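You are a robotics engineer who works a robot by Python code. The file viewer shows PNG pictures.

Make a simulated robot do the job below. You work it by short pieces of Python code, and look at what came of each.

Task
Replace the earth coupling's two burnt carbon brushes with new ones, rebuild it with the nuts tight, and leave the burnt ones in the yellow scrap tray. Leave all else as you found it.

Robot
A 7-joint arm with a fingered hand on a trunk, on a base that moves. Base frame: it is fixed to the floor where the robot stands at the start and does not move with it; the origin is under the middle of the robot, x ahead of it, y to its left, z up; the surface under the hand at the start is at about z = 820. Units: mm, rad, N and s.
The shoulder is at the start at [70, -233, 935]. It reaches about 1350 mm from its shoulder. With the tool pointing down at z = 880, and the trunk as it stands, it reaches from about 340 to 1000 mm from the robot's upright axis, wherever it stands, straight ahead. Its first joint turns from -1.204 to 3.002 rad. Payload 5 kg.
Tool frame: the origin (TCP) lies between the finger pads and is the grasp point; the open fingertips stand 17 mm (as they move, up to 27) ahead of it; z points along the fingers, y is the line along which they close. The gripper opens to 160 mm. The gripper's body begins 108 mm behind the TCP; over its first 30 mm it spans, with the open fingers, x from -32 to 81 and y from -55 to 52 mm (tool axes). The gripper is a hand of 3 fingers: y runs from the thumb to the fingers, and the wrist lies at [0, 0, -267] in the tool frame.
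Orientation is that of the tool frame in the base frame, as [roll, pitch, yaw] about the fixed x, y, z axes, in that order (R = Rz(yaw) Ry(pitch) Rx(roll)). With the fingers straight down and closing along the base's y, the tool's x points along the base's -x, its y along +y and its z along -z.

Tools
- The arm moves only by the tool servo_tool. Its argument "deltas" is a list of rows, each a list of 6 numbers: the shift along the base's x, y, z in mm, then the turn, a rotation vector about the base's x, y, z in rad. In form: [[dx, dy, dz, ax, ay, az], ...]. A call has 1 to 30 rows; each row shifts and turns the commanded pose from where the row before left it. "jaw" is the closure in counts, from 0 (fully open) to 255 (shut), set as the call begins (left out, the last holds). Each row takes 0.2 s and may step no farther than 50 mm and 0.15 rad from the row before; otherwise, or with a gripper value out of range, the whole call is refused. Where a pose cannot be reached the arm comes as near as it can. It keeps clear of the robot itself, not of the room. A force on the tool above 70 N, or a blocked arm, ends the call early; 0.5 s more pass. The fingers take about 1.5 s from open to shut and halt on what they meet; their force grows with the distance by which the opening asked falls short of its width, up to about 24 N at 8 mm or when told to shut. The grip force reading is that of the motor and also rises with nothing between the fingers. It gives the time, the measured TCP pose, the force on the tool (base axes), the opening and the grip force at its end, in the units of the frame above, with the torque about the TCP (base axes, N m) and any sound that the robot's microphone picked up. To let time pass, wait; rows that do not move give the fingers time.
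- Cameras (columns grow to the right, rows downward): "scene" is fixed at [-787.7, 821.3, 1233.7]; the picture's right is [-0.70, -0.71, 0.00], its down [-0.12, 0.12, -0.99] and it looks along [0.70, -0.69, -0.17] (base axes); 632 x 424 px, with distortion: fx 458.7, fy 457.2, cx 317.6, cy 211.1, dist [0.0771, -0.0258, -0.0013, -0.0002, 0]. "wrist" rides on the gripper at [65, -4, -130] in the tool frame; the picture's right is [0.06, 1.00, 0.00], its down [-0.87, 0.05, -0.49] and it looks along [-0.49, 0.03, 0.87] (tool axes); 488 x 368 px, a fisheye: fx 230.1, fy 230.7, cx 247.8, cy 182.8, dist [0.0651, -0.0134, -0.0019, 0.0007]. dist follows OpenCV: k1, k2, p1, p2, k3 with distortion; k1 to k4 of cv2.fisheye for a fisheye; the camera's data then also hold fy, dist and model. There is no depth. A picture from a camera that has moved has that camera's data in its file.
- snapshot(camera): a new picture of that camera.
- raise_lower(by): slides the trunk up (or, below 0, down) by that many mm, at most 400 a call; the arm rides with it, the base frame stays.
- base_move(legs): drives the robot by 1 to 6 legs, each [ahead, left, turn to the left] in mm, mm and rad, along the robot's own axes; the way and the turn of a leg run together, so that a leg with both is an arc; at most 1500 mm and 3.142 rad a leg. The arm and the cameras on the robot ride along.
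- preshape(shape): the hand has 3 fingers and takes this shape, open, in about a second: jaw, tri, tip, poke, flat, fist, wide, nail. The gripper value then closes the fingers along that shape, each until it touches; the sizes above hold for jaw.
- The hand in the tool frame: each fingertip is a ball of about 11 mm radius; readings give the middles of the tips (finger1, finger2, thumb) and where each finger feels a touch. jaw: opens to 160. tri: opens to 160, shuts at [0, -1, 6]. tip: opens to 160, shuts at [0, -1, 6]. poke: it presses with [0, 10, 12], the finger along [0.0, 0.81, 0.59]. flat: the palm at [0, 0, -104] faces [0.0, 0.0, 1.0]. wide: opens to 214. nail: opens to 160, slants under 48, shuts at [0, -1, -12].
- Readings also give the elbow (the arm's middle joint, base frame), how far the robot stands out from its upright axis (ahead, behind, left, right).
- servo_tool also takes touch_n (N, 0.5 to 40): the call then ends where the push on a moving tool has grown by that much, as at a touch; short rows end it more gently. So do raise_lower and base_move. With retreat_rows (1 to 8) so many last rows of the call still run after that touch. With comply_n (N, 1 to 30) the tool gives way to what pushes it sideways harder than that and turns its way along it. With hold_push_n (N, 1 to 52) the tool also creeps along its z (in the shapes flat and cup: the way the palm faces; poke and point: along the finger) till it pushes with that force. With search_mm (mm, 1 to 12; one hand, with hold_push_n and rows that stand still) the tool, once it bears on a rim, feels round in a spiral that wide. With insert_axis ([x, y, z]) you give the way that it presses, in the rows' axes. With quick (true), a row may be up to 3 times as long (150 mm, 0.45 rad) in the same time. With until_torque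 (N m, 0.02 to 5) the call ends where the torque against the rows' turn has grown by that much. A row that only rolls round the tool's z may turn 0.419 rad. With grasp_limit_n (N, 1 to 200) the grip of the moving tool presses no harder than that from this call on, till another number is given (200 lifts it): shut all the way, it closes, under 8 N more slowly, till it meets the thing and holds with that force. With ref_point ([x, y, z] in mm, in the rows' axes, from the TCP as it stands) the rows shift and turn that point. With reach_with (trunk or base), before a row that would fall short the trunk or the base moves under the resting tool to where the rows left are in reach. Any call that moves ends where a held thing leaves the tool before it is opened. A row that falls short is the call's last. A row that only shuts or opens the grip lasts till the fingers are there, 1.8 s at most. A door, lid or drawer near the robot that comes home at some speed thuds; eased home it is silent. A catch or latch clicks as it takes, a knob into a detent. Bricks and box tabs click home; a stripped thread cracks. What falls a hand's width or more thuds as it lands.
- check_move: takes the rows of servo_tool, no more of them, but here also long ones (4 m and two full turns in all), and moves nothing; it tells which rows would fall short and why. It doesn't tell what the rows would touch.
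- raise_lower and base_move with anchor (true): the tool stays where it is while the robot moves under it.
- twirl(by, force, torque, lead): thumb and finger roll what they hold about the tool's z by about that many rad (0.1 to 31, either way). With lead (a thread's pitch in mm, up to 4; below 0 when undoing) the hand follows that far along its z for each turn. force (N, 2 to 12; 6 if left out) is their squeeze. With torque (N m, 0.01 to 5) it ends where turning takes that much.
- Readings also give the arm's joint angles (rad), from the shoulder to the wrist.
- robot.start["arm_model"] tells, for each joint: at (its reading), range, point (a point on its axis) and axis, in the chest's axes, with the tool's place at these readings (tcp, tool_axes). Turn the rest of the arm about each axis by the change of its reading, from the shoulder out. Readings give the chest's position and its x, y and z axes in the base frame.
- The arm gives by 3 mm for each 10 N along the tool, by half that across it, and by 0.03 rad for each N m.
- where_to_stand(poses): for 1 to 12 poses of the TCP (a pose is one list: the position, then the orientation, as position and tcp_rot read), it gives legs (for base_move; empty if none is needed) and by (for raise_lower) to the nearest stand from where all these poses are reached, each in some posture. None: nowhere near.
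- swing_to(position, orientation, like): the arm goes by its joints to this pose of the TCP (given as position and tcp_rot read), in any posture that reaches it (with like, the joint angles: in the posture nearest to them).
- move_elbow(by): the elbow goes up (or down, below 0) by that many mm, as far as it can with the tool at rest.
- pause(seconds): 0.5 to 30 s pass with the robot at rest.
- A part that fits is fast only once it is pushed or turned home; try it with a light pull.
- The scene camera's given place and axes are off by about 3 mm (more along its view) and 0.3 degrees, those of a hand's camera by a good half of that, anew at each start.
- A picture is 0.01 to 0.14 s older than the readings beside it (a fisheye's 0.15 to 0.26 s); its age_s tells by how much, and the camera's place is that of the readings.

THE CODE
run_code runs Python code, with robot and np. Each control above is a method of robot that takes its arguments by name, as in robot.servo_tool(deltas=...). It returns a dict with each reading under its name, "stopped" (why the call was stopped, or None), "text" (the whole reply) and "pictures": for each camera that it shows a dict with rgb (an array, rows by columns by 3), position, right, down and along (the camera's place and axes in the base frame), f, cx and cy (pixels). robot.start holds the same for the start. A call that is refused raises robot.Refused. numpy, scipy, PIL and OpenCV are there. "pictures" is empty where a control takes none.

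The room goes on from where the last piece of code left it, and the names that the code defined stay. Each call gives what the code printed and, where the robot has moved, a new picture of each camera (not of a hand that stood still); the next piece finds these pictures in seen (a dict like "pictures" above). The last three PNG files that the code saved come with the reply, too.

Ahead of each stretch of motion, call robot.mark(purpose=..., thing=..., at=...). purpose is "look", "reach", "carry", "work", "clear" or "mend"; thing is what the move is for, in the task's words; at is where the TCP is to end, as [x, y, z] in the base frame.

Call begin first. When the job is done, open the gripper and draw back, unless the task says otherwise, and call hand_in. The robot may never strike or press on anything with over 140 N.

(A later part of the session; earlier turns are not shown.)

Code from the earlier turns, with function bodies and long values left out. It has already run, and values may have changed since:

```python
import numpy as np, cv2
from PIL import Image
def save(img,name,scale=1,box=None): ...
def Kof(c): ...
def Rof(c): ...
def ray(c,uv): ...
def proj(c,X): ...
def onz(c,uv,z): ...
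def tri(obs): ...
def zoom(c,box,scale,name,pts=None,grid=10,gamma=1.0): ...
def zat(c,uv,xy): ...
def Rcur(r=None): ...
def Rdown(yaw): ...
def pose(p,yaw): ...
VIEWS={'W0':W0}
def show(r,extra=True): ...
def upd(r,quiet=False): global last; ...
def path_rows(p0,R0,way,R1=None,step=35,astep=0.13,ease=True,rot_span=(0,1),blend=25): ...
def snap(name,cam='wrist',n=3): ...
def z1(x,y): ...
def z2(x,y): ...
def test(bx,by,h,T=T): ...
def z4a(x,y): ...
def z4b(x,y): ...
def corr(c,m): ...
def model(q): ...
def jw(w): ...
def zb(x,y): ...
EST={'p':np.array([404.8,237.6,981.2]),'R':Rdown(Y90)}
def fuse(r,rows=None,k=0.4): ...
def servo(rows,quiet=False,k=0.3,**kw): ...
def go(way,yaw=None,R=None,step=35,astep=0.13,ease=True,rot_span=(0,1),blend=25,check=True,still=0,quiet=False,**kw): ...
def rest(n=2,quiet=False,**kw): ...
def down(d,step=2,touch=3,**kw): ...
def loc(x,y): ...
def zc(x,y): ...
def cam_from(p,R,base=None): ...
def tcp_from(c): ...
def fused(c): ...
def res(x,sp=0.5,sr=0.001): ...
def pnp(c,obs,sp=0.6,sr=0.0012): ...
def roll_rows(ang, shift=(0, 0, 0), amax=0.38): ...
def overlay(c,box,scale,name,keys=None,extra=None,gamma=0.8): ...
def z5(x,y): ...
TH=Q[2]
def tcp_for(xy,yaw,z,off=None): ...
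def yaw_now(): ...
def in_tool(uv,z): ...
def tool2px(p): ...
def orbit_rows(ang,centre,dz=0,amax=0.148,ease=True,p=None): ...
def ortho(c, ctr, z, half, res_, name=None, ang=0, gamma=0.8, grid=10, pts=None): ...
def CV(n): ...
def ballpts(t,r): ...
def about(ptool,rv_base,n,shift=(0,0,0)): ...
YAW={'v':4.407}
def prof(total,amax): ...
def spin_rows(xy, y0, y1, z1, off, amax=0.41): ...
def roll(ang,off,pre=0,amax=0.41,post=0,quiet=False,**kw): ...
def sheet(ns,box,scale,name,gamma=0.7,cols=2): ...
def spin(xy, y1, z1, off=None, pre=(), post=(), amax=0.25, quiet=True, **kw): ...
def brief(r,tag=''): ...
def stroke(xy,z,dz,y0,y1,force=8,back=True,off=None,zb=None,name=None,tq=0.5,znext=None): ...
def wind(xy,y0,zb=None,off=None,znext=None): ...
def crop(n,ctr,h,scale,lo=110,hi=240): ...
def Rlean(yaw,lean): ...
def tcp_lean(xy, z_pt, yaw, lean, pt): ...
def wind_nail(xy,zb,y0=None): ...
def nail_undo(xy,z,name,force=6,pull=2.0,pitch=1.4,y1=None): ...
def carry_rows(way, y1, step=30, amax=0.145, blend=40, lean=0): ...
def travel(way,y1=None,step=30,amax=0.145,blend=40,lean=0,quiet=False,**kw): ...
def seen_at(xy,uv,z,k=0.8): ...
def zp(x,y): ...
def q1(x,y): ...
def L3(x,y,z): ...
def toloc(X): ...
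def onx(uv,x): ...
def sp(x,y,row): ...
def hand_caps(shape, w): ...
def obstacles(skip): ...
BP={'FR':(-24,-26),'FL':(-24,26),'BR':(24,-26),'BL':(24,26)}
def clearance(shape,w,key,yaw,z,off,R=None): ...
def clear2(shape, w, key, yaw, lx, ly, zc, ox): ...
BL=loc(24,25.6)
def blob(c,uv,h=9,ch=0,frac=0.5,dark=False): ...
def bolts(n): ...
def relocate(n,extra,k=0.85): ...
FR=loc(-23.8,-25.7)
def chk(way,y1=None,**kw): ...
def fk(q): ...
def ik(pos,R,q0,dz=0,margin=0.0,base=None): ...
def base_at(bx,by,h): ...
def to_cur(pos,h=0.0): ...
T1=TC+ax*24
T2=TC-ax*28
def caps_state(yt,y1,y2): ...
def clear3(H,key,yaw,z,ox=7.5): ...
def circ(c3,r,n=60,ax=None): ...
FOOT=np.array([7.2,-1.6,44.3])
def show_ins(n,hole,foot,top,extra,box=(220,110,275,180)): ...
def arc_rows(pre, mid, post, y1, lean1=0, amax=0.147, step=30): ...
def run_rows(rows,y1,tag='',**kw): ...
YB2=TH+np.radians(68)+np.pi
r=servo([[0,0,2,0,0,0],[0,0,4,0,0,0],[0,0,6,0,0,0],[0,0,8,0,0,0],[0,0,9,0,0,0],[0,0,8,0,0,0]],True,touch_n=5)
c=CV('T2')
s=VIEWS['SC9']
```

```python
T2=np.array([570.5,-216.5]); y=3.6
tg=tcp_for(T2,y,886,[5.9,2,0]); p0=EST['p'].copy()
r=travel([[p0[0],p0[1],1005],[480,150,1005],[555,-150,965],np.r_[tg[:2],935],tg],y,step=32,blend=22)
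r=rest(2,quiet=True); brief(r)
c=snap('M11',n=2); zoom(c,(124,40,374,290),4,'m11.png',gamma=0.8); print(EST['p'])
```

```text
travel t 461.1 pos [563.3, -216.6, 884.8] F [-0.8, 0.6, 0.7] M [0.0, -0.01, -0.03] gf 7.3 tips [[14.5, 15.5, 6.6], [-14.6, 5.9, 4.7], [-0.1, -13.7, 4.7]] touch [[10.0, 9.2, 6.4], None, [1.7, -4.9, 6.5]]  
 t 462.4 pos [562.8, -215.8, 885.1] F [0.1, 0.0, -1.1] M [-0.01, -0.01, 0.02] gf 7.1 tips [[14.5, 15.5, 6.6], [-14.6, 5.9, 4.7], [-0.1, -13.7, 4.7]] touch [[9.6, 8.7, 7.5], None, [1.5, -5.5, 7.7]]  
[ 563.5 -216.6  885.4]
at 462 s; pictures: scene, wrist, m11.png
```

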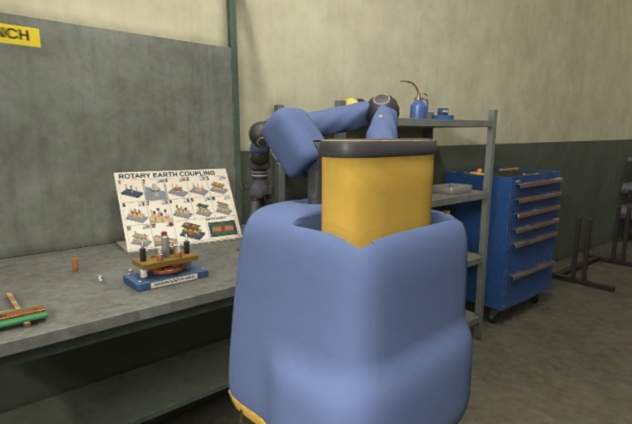

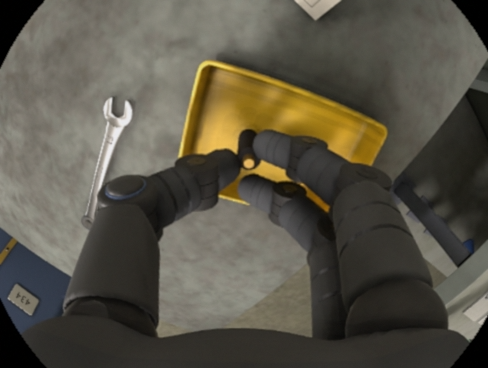

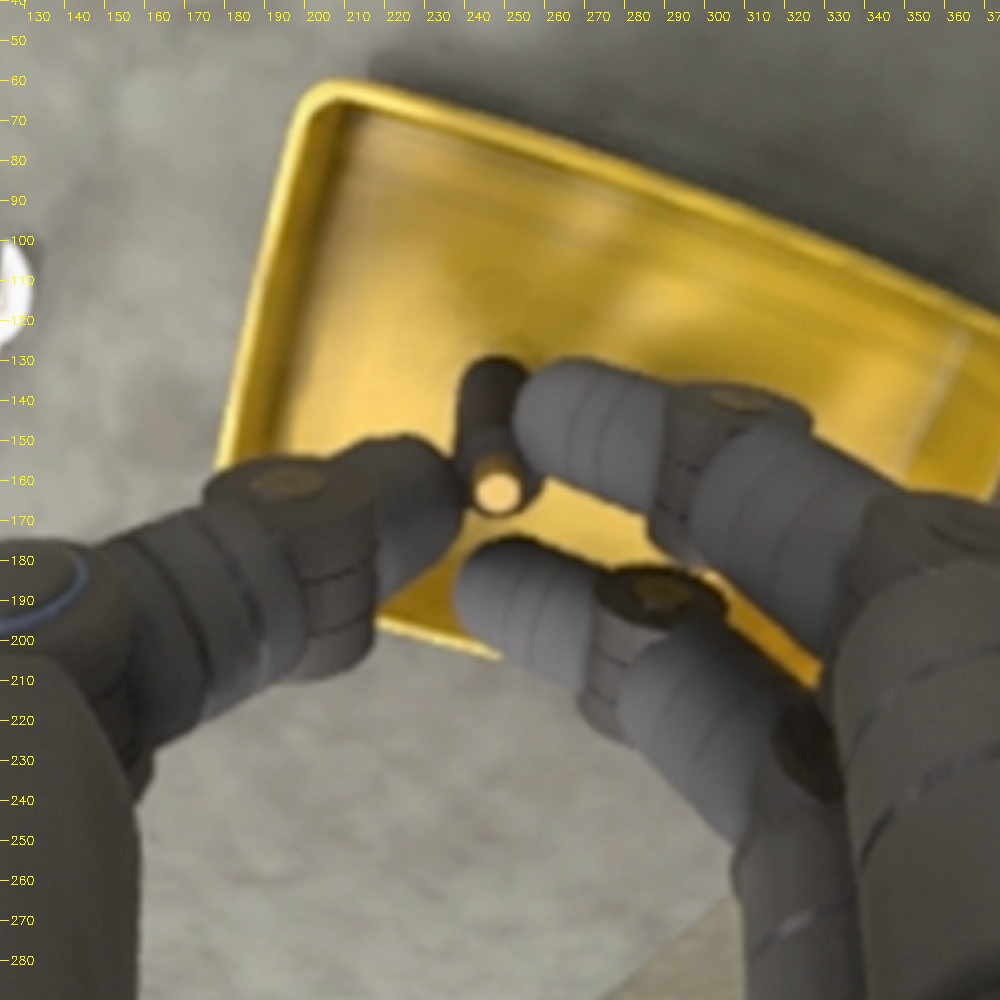

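```python
r=servo([[0,0,-4,0,0,0],[0,0,-3,0,0,0],[0,0,-2.5,0,0,0]]+[[0,0,-1.4,0,0,0]]*6,True,touch_n=1.8); brief(r)
c=snap('M12',n=2); zoom(c,(194,100,304,220),6,'m12.png',gamma=0.8); print(EST['p'])
```

```text
t 464.4 pos [563.4, -215.5, 871.2] F [0.3, 0.4, 2.1] M [-0.01, -0.04, -0.01] gf 6.5 tips [[14.1, 14.4, 6.6], [-14.6, 5.9, 4.7], [-0.1, -13.7, 4.7]] touch [[9.3, 8.3, 6.7], None, [2.4, -5.3, 6.4]] stopped in row 8: the force on the tool changed by as much as was asked; the commanded pose now lies on the row's line, as far along as the tool got 
[ 563.4 -215.5  871.2]
at 464 s; pictures: scene, wrist, m12.png
```

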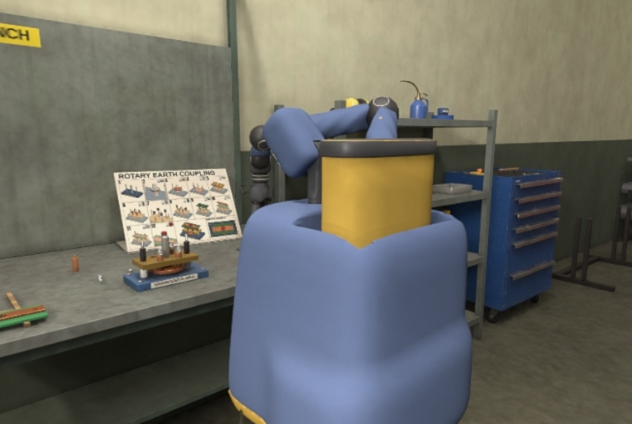

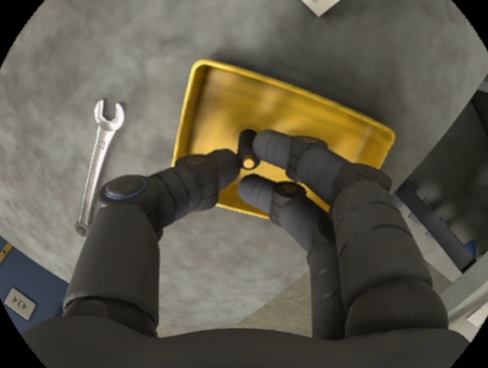

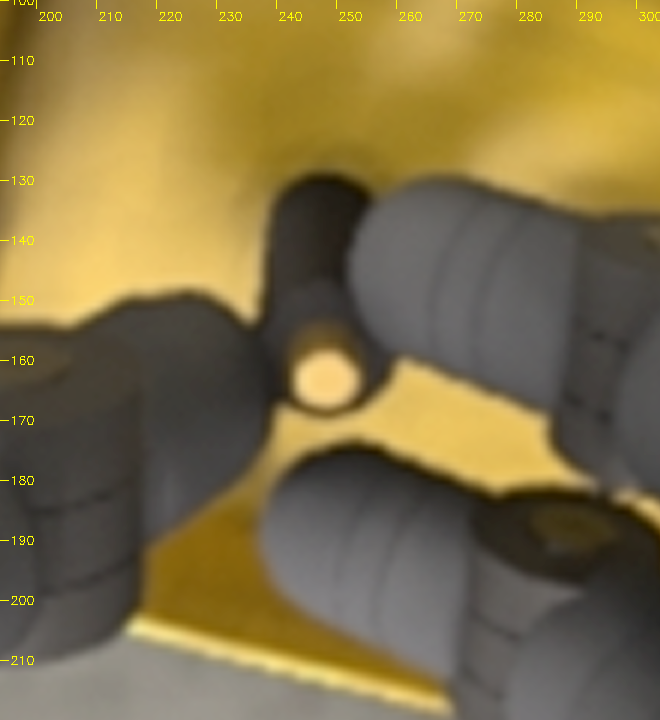

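```python
p0=EST['p'].copy()
robot.mark(purpose='clear',thing='second burnt brush',at=list(map(float,p0+[0,25,65])))
r=rest(3,quiet=True,jaw=jw(23)); brief(r)
r=travel([p0+[0,0,35],p0+[0,25,65]],step=20,blend=12)
c=snap('M13',n=2); zoom(c,(124,40,374,290),4,'m13.png',gamma=0.8); print(EST['p'])
NB2=np.array([664.,389.])
c=CV('M4'); print(onz(c,[(472,66)],869.2), onz(CV('M5'),[(477.5,68)],869.2))
print(robot.where_to_stand(poses=[list(map(float,np.r_[tcp_for(NB2,YB2,864.8),Rdown(YB2).as_euler('xyz')]))])['text'])
```

```text
t 466.0 pos [563.2, -215.5, 870.9] F [-0.1, -0.5, 0.2] M [-0.02, -0.01, 0.02] gf 0.1 tips [[13.9, 22.4, 6.2], [-14.6, 22.4, 7.3], [-0.2, -22.7, 4.6]] touch None  
travel t 467.4 pos [564.4, -190.4, 937.1] F [0.5, -0.2, -0.4] M [0.04, -0.01, 0.01] gf 0.2 tips [[13.9, 22.4, 6.2], [-14.6, 22.4, 7.3], [-0.2, -22.7, 4.6]] touch None  
[ 563.9 -190.5  936.6]
[[661.8 391.  869.2]] [[661.4 390.3 869.2]]
legs: []
by: 100.0
at 467 s; pictures: scene, wrist, m13.png
```

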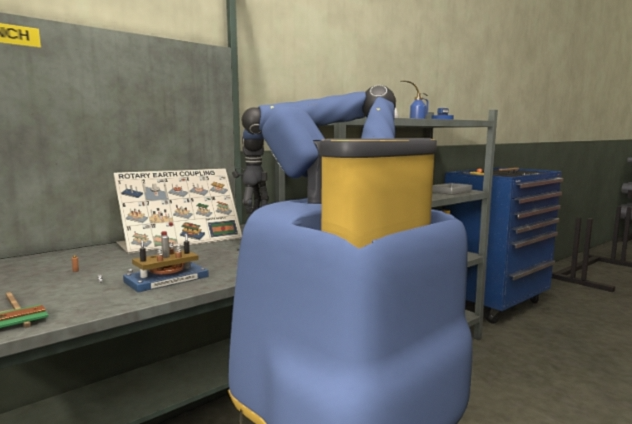

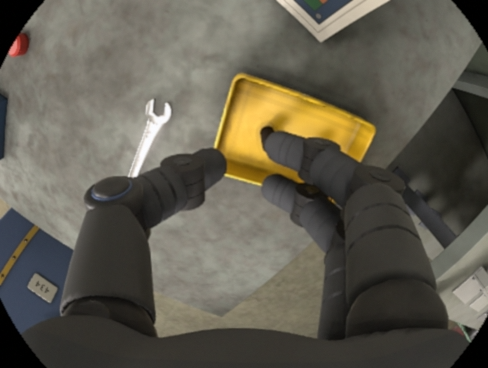

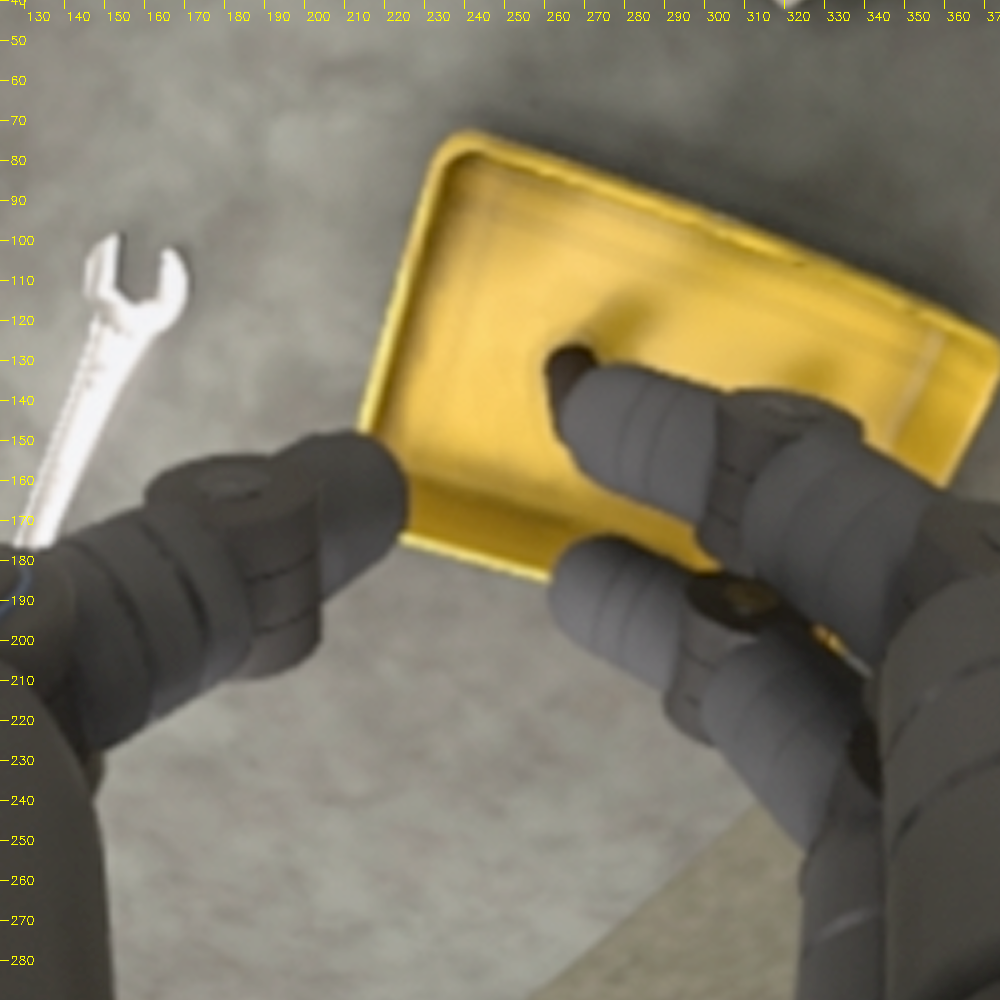

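```python
NB2=np.array([662.,390.3])
robot.mark(purpose='reach',thing='second new carbon brush',at=list(map(float,tcp_for(NB2,YB2,864.8))))
r=upd(robot.base_move(legs=[[0,0,0.384]]),True); fuse(r); brief(r); print(r['text'])
YAW['v']=YAW['v']+0.384+((yaw_now()-YAW['v']-0.384+np.pi)%(2*np.pi)-np.pi); print(YAW)
c=snap('M14',n=2); Image.fromarray(cv2.resize(c['rgb'],None,fx=2.5,fy=2.5,interpolation=cv2.INTER_CUBIC)).save('m14.png')
```

```text
t 469.0 pos [623.5, 79.5, 937.4] F [-0.7, -1.1, 0.0] M [0.02, 0.0, 0.02] gf 0.1 tips [[13.9, 22.4, 6.2], [-14.6, 22.4, 7.3], [-0.2, -22.7, 4.6]] touch None  
time_s: 469.0
position: [623.5, 79.5, 937.4]
tcp_rot: [3.138, 0.002, 0.844]
contact_force: [-0.7, -1.1, 0.0]
moment: [0.02, 0.0, 0.02]
width: 22.8
grip_force: 0.1
shape: tip
fingertips: [[13.9, 22.4, 6.2], [-14.6, 22.4, 7.3], [-0.2, -22.7, 4.6]]
joint angles: [2.665, 0.654, -2.367, 1.929, -1.304, 0.738, -2.562]
elbow: [392.6, -295.2, 1336.1]
trunk travel left (down, up): [-328.0, 612.0]
robot x, y, heading: [-104.5, 98.9, 0.393]
stands out: [747.0, 280.0, 280.0, 658.0]
chest position: [-99.0, 97.2, 937.7]
chest axes: [[0.9241, 0.382, -0.0032], [-0.382, 0.9241, 0.0042], [0.0046, -0.0027, 1.0]]
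stops so far: 1, the hardest at 75 N
{'v': np.float64(3.9855926535897925)}
at 469 s; pictures: scene, wrist, m14.png
```

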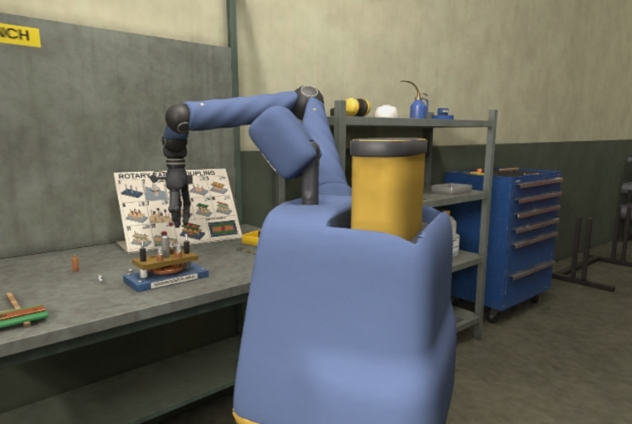

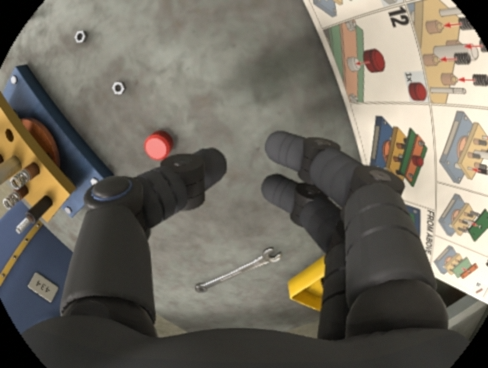

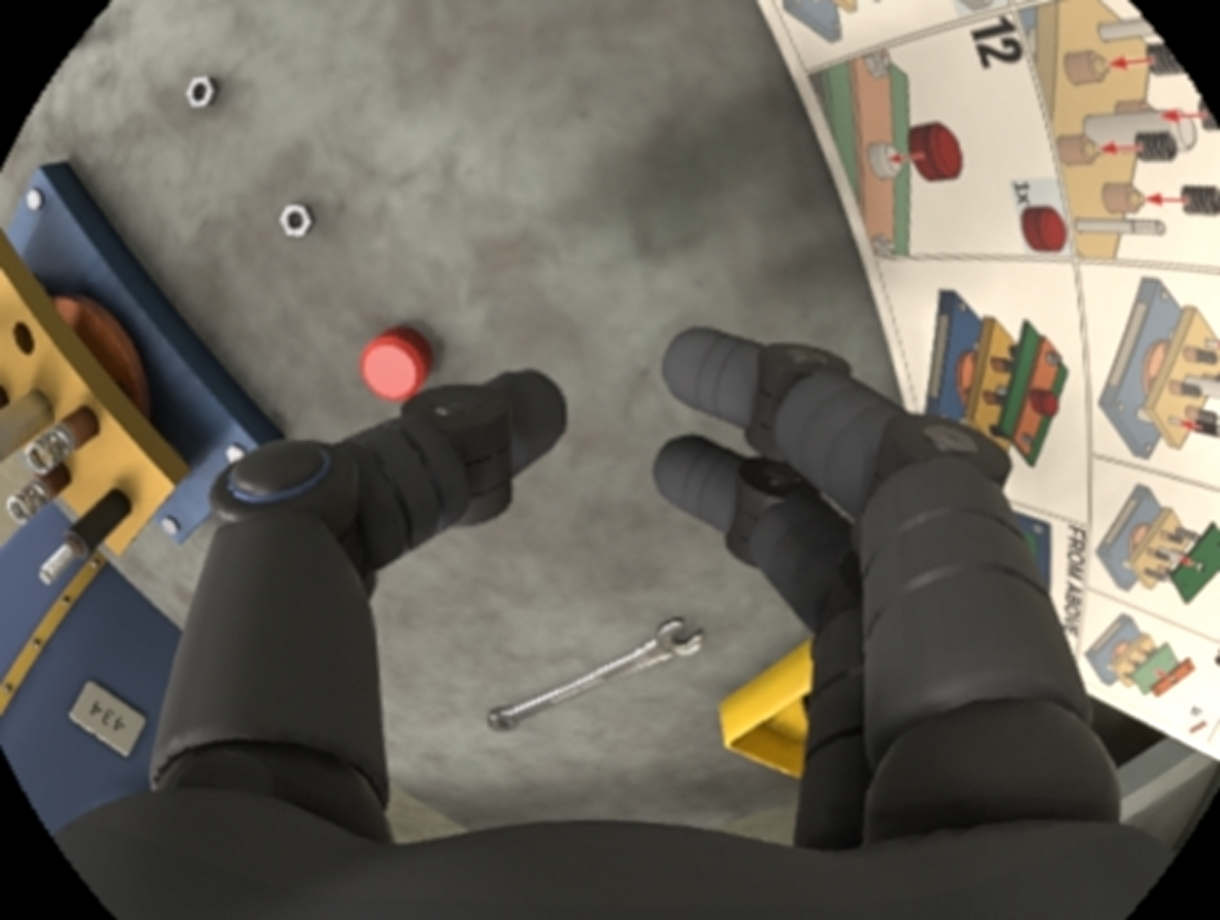

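```python
tg=tcp_for(NB2,YB2,892)
r=travel([np.r_[tg[:2]-[5,40],925],tg],YB2,step=34,blend=22)
r=rest(2,quiet=True); brief(r)
c=snap('M15',n=3); zoom(c,(194,100,304,220),7,'m15.png',gamma=0.8,pts=tool2px([[7.5,-0.4,EST['p'][2]-869.2]])); print(EST['p'])
```

```text
travel t 472.4 pos [659.3, 384.3, 890.4] F [0.5, -0.9, 0.6] M [-0.01, -0.01, -0.02] gf 0.1 tips [[13.9, 22.4, 6.2], [-14.6, 22.4, 7.3], [-0.2, -22.7, 4.6]] touch None  
 t 472.9 pos [659.4, 384.1, 890.4] F [-0.4, 0.3, 0.0] M [0.0, 0.01, -0.02] gf 0.2 tips [[13.9, 22.4, 6.2], [-14.6, 22.4, 7.3], [-0.2, -22.7, 4.6]] touch None  
[659.2 383.9 891. ]
at 473 s; pictures: scene, wrist, m15.png
```

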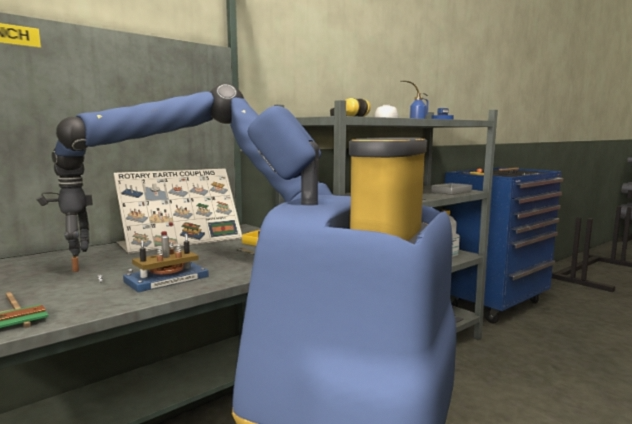

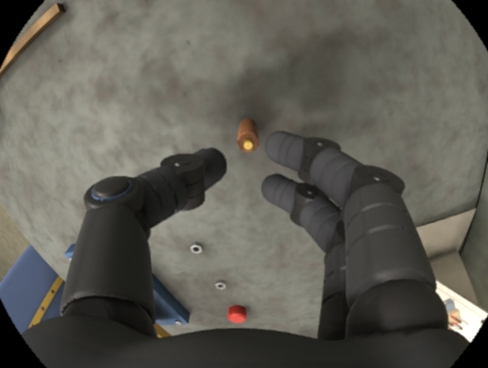

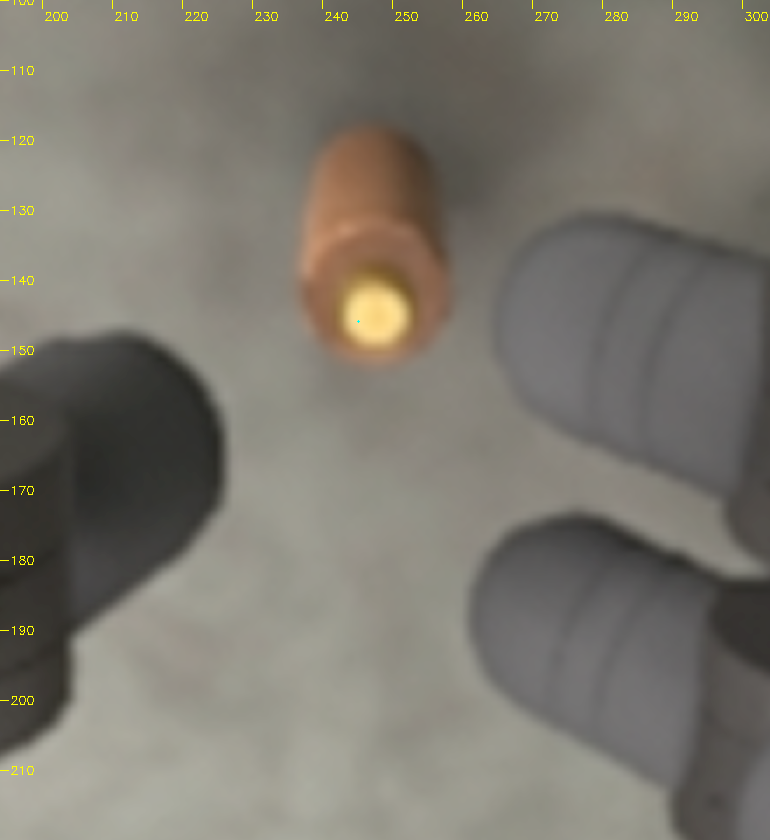

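```python
pt=in_tool((247.7,145.0),EST['p'][2]-869.2); w=EST['p']+EST['R'].apply(pt); print(pt,w)
LB=-0.04
tg=tcp_lean(w[:2],862.4,YB2,LB,[7.3,0.3,2.6]); print(tg)
r=go([np.r_[tg[:2],884],tg],R=Rlean(YB2,LB),step=8,blend=3,still=2,quiet=True,touch_n=3); brief(r)
c=snap('M16',n=2); sheet(['N3','M16'],(194,110,304,220),6,'s.png'); print(EST['p'])
```

```text
[ 8.3  1.4 21.8] [664.1 390.7 869.2]
[660.5 384.3 865. ]
 t 474.5 pos [661.0, 384.2, 865.6] F [-0.4, 0.5, -0.1] M [0.01, 0.01, 0.02] gf 0.1 tips [[13.9, 22.4, 6.2], [-14.6, 22.4, 7.3], [-0.2, -22.7, 4.6]] touch None  
[660.7 384.3 865.2]
at 475 s; pictures: scene, wrist, s.png
```

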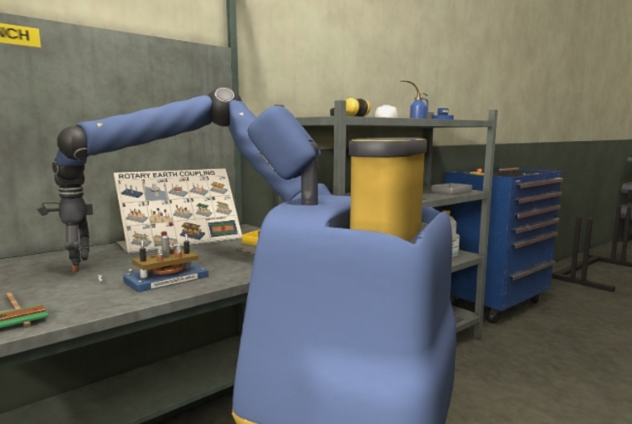

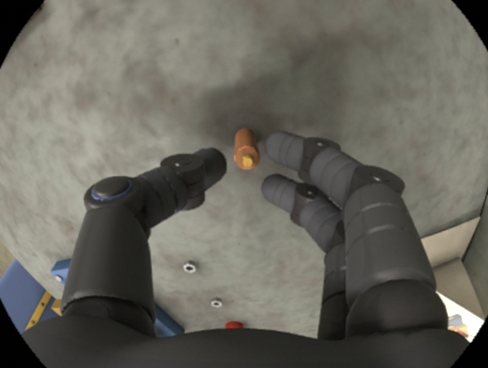

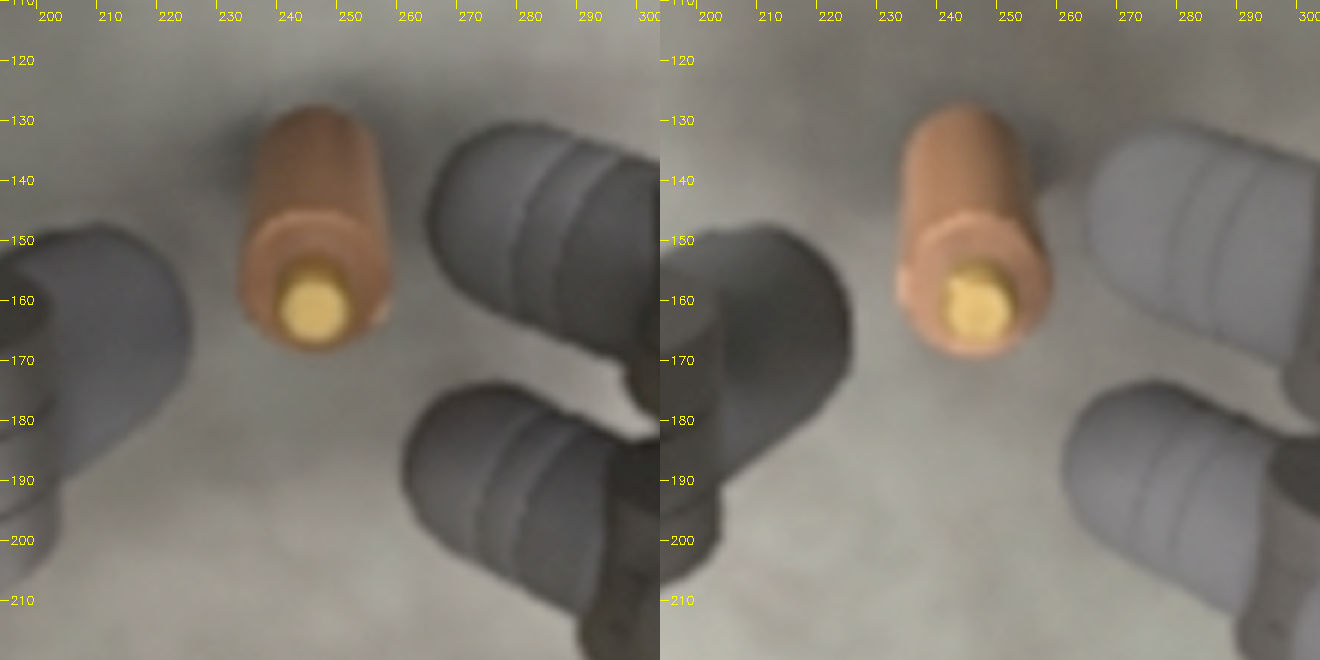

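```python
r=rest(5,quiet=True,jaw=255,grasp_limit_n=7); brief(r)
if not (r.get('touch') and r['touch'][0] and r['touch'][2]): r=rest(3,quiet=True); brief(r)
snap('M17',n=2)
assert r.get('touch') and r['touch'][0] and r['touch'][2]
YB3=TH+np.radians(67.5)+np.pi
tg=tcp_lean(BL,899,YB3,LB,FOOT); p0=EST['p'].copy()
robot.mark(purpose='carry',thing='second new carbon brush',at=list(map(float,tg-[0,0,33])))
r=travel([p0+[0,0,45],[560,330,972],np.r_[tg[:2],980],tg],YB3,step=26,blend=20,lean=LB)
r=rest(2,quiet=True); brief(r)
c=snap('M18',n=3); zoom(c,(164,70,334,240),6,'m18.png',gamma=0.8); print(EST['p'])
```

```text
t 476.1 pos [661.1, 384.1, 865.7] F [-0.3, 0.5, 0.9] M [-0.01, -0.01, -0.01] gf 7.5 tips [[15.6, 16.8, 6.8], [-15.8, 5.9, 4.7], [0.1, -12.6, 4.2]] touch [[11.9, 10.1, 5.0], None, [4.3, -3.6, 4.6]]  
travel t 480.1 pos [425.7, 258.3, 944.5] F [-0.1, -1.0, 0.0] M [0.04, 0.02, -0.01] gf 7.1 tips [[14.6, 16.5, 5.6], [-15.1, 4.5, 5.5], [1.2, -13.5, 4.6]] touch [[12.7, 9.0, 6.0], None, [3.9, -3.8, 5.1]]  
 t 480.5 pos [425.5, 258.3, 945.0] F [0.0, -0.4, 0.1] M [0.0, -0.02, -0.01] gf 7.3 tips [[14.6, 16.5, 5.6], [-15.1, 4.5, 5.5], [1.2, -13.5, 4.6]] touch [[11.7, 9.2, 5.6], None, [4.1, -4.1, 5.2]]  
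[425.7 258.  944.2]
at 481 s; pictures: scene, wrist, m18.png
```

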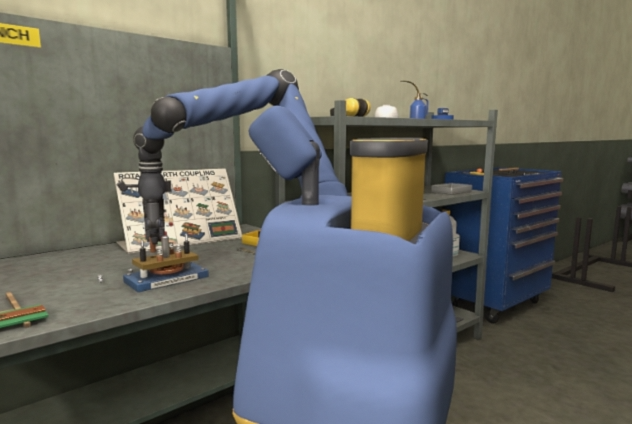

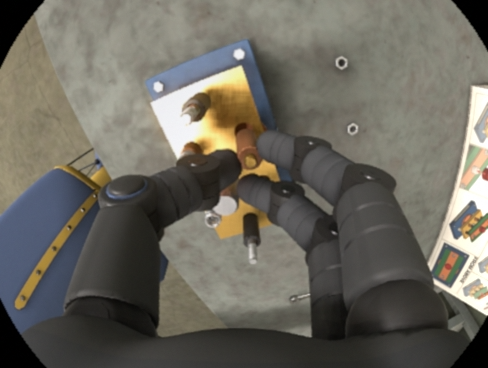

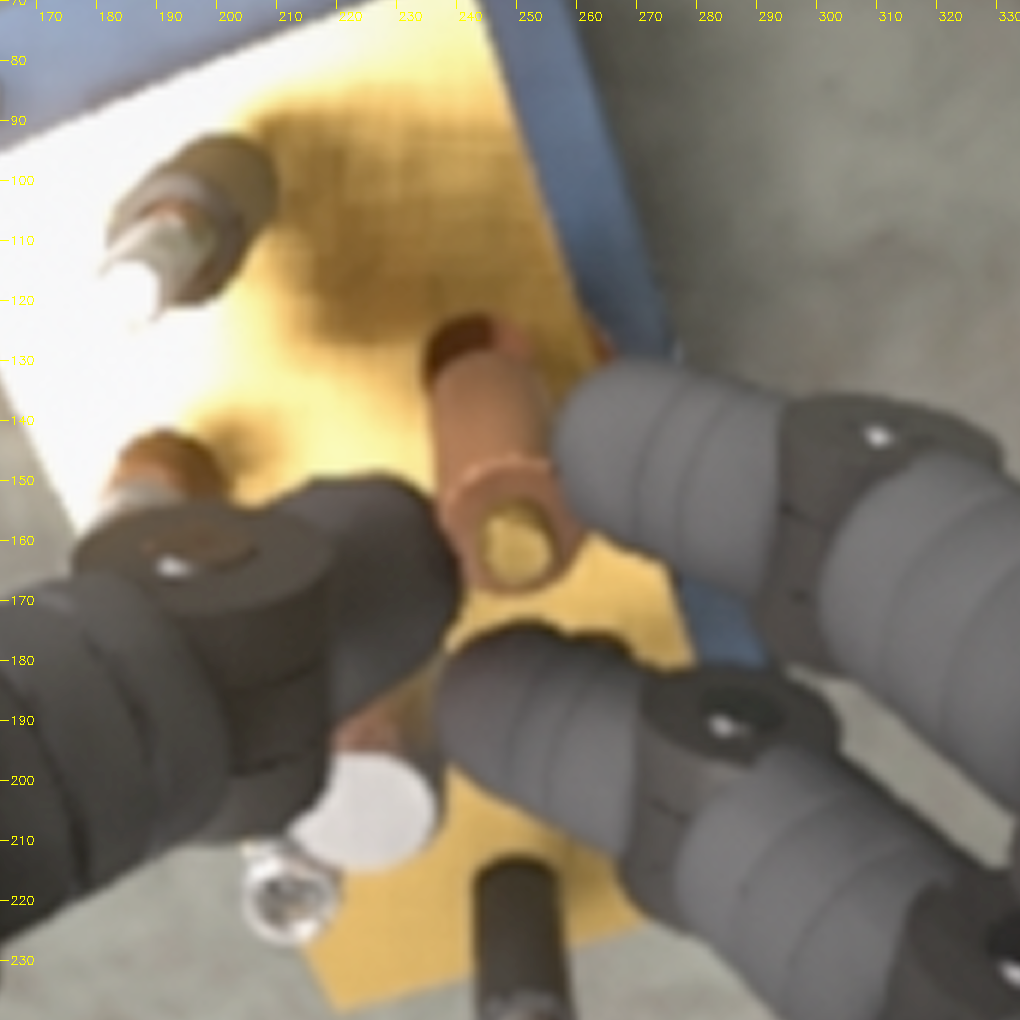

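```python
TOP=np.r_[in_tool((249.2,157.6),2.7)[:2],2.7]; FOOT=np.r_[in_tool((245.6,137.6),43.0)[:2],44.8]; print(TOP,FOOT)
show_ins('M18',BL,FOOT,TOP,[('spindle',(224.6,205.0))])
print(BP)
```

```text
[7.  2.4 2.7] [ 6.6 -0.2 44.8]
[('bolt_fl', [157.6, 86.6]), ('bolt_bl', [238.5, 53.7])]
pnp rms px 0.27 tcp [426.  257.6 945.6]
est was [425.7 258.  944.2] rot err [0.0015, 0.0007, -0.0003]
{'FR': (-24, -26), 'FL': (-24, 26), 'BR': (24, -26), 'BL': (24, 26)}
at 481 s; pictures: ins.png
```

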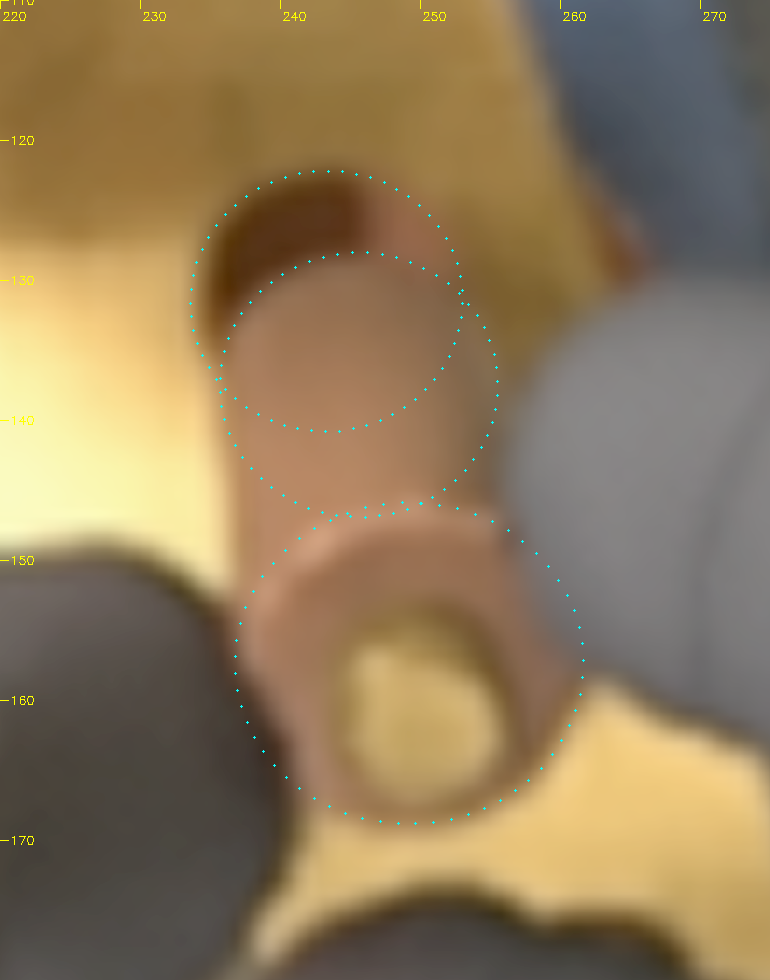

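```python
YB3=TH+np.radians(74.5)+np.pi; LB=-0.06
tg=tcp_lean(BL,891.5,YB3,LB,FOOT); print(tg)
r=go([tg],R=Rlean(YB3,LB),step=4,astep=0.06,still=2,quiet=True,touch_n=3); YAW['v']=YB3; brief(r)
c=snap('M19',n=3); zoom(c,(164,90,304,230),7,'m19.png',gamma=0.8); print(EST['p'])
```

```text
[424.6 258.5 936.2]
 t 481.7 pos [424.3, 257.9, 935.1] F [0.2, -0.4, -0.2] M [-0.03, 0.01, -0.03] gf 7.7 tips [[14.6, 16.5, 5.6], [-15.1, 4.5, 5.5], [1.2, -13.5, 4.6]] touch [[12.0, 8.7, 6.2], None, [4.7, -3.8, 5.3]]  
[424.5 258.3 935.9]
at 482 s; pictures: scene, wrist, m19.png
```

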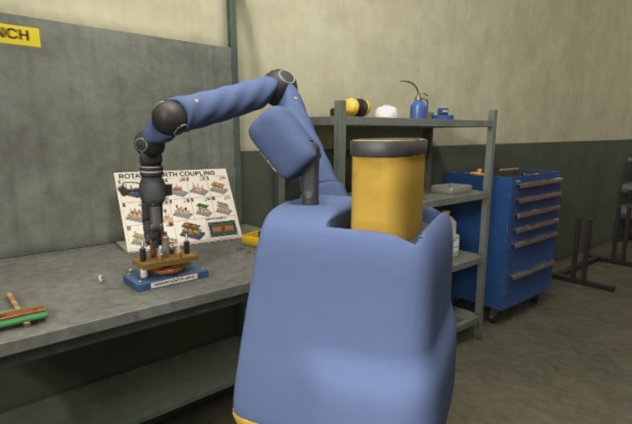

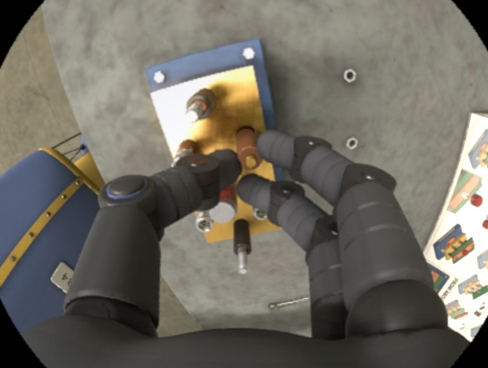

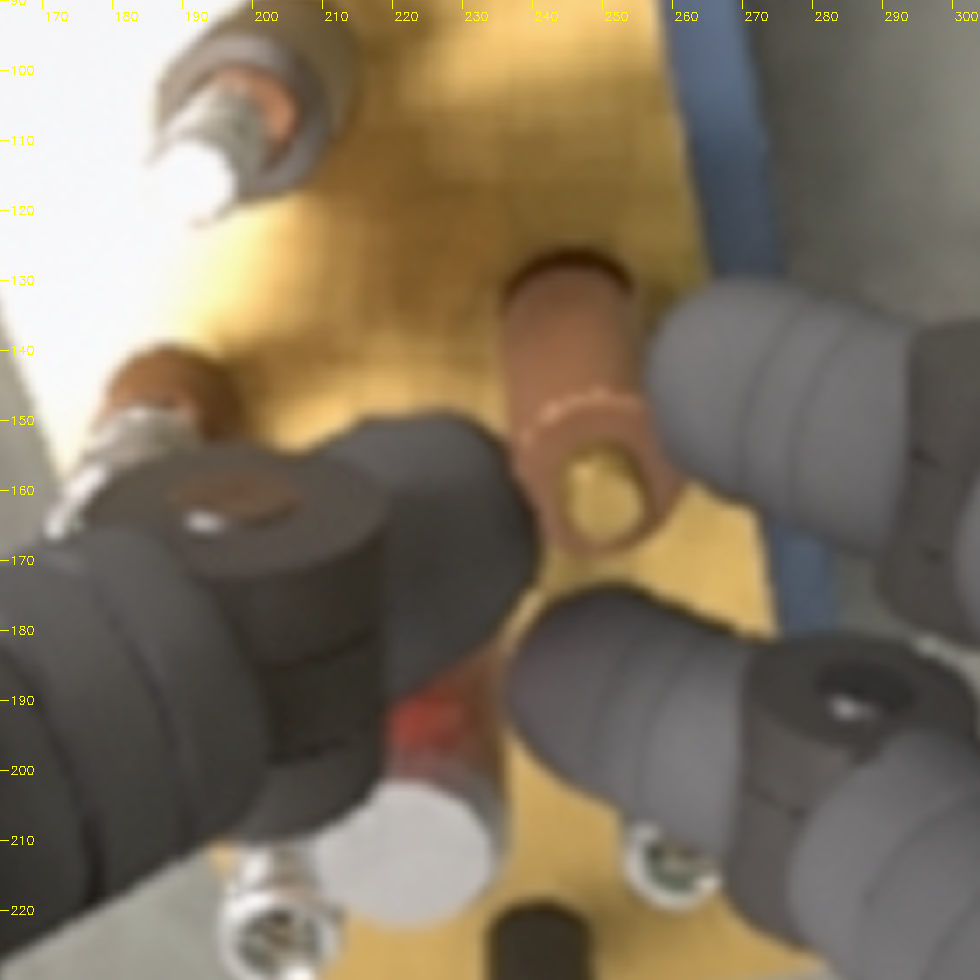

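```python
show_ins('M19',BL,FOOT,TOP,[('spindle',(221.6,211.8))])
fw=EST['p']+EST['R'].apply(FOOT); print('foot',fw,'err',BL-fw[:2], 'axis',(EST['R'].apply(FOOT-TOP)/42).round(3).tolist())
```

```text
[('bolt_fl', [158.4, 76.8]), ('bolt_bl', [248.2, 52.8])]
pnp rms px 0.31 tcp [424.6 257.9 935.6]
est was [424.5 258.3 935.9] rot err [-0.0003, 0.0026, -0.0022]
foot [429.1 263.3 890.9] err [0.  0.6] axis [-0.006, -0.008, -1.004]
at 482 s; pictures: ins.png
```

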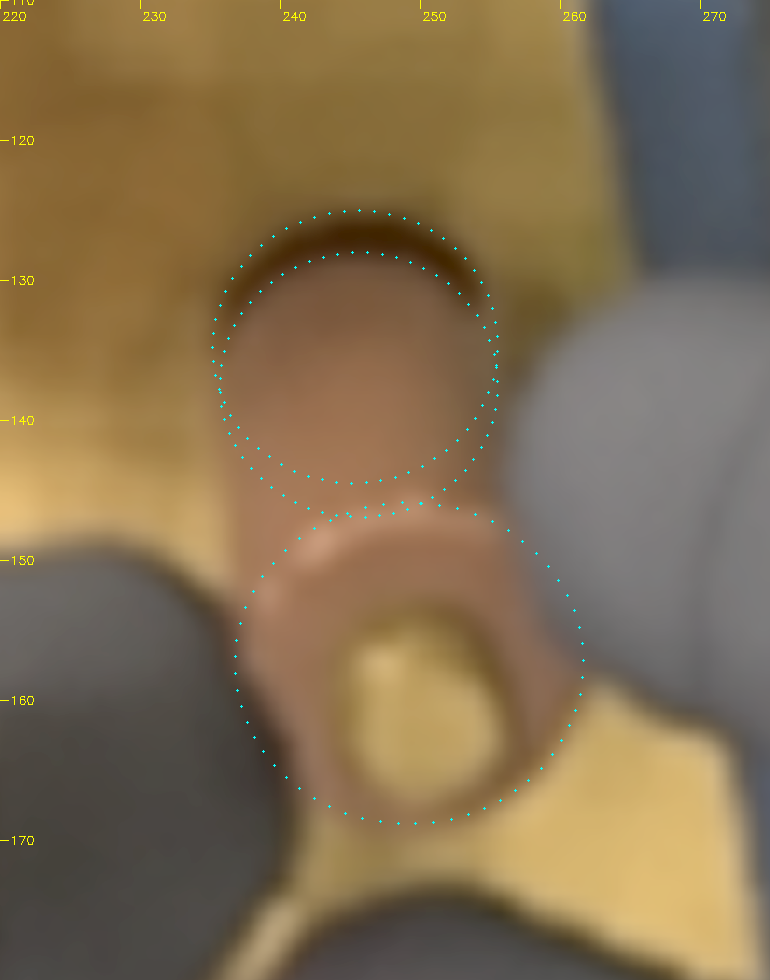

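```python
rows=[[0,0.5,-1,0,0,0]]+[[0,0,-2,0,0,0]]*4+[[0,0,-2.8,0,0,0]]*5+[[0]*6]*2
r=servo(rows,True,touch_n=2.5); brief(r); print(r.get('mean force'))
c=snap('M20',n=2); zoom(c,(164,90,304,230),6,'m20.png',gamma=0.8); print(EST['p'])
```

```text
t 484.3 pos [425.3, 258.3, 912.0] F [0.6, 0.2, -1.0] M [-0.02, -0.02, 0.02] gf 7.4 tips [[14.6, 16.5, 5.6], [-15.1, 4.5, 5.5], [1.2, -13.5, 4.6]] touch [[11.8, 8.9, 5.6], None, [4.0, -4.0, 4.9]]  
[0.09, -0.46, -0.16]
[424.8 258.4 912.4]
at 484 s; pictures: scene, wrist, m20.png
```

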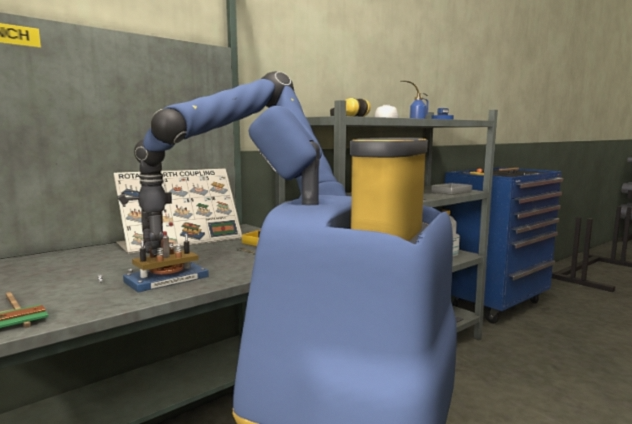

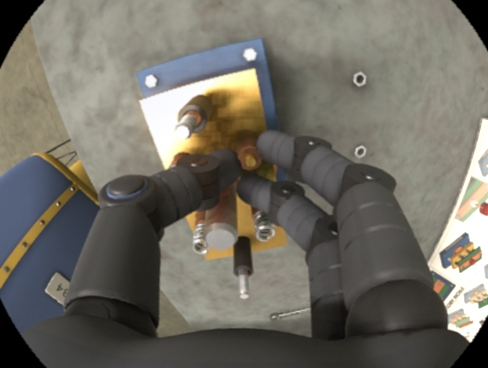

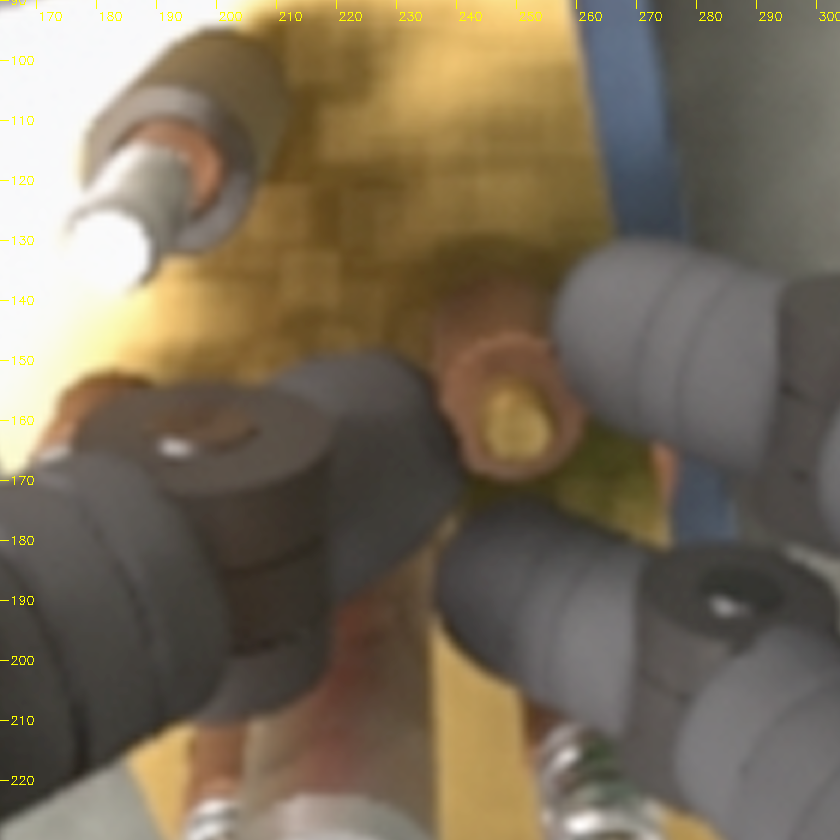

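```python
robot.mark(purpose='clear',thing='second new carbon brush',at=list(map(float,EST['p']+[0,0,60])))
r=rest(3,quiet=True,jaw=jw(16)); brief(r)
c=snap('M21',n=2); sheet(['N9','M21'],(194,110,304,220),6,'s.png'); print(EST['p'])
```

```text
t 485.7 pos [425.2, 258.4, 912.2] F [0.3, -0.1, 0.6] M [-0.01, 0.0, 0.03] gf 0.0 tips [[14.5, 18.5, 6.7], [-15.2, 10.9, 4.9], [0.7, -21.4, 4.7]] touch None  
[424.9 258.4 912.4]
at 487 s; pictures: scene, wrist, s.png
```

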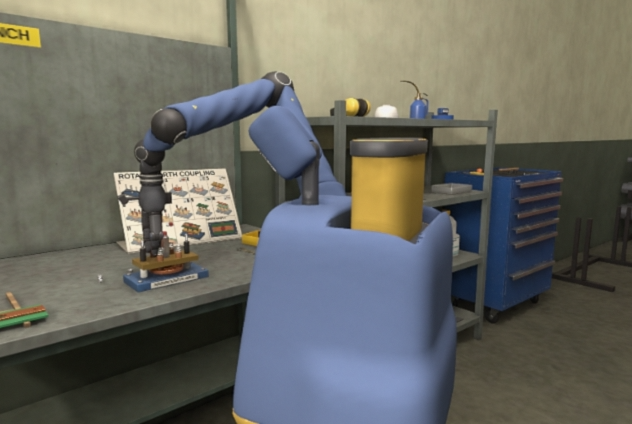

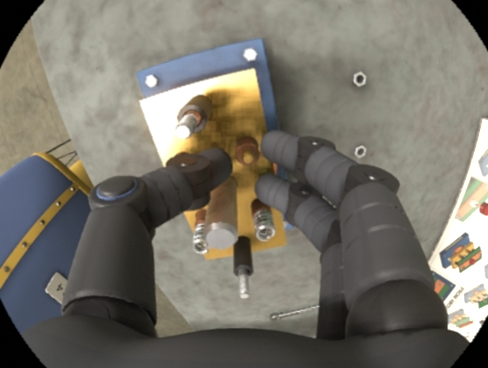

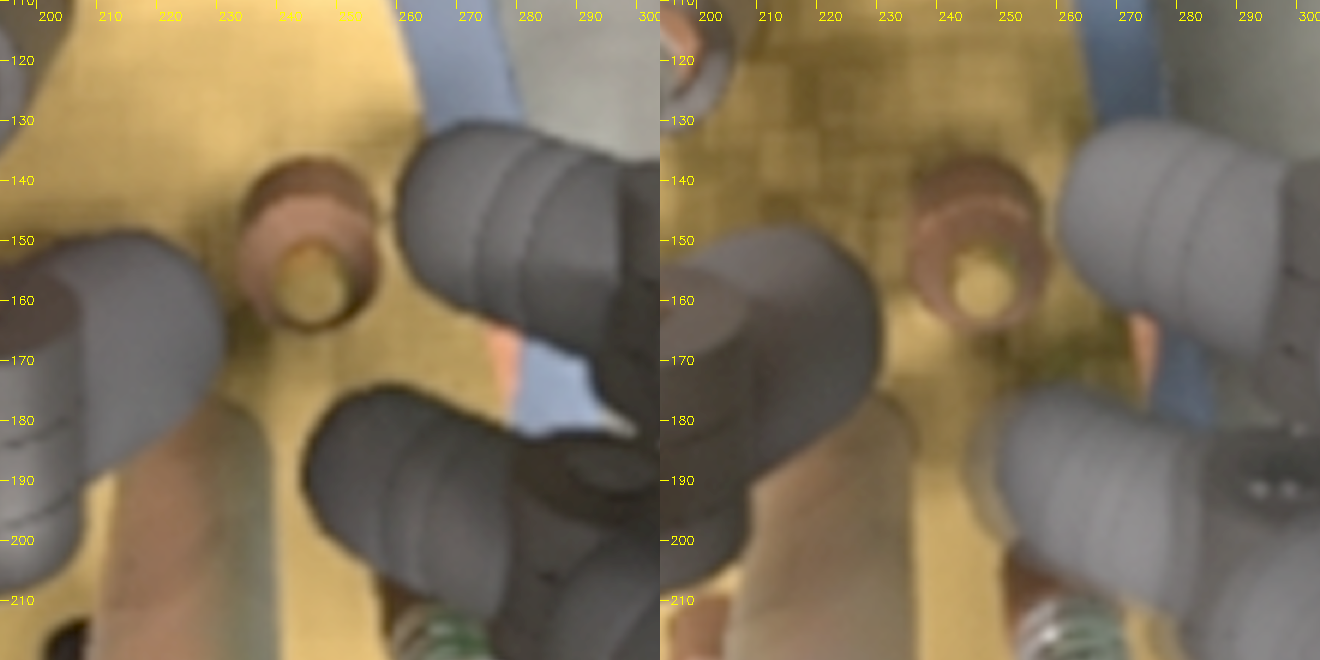

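```python
snap('M21',n=4)
ims=[]
for n,hole,ex in (('N9',FR,[]),('M21',BL,[]),('M8',BL,[])):
    ob=bolts(n); cc,p,R=pnp(VIEWS[n],ob+ex,sp=1.0)
    pts=np.vstack([proj(cc,circ(np.r_[hole,887.7],8.1)),proj(cc,circ(np.r_[hole,902],7.9)),proj(cc,circ(np.r_[hole,909],3.3,24))])
    zoom(VIEWS[n],(228,128,266,174),14,'/tmp/t.bmp',pts=pts,gamma=0.7); ims.append(np.array(Image.open('/tmp/t.bmp')))
Image.fromarray(np.hstack(ims)).save('s.png')
```

```text
pnp rms px 0.13 tcp [382.2 221.2 909.1]
pnp rms px 0.11 tcp [425.4 259.3 912. ]
pnp rms px 0.11 tcp [426.5 259.1 906.4]
at 491 s; pictures: s.png
```

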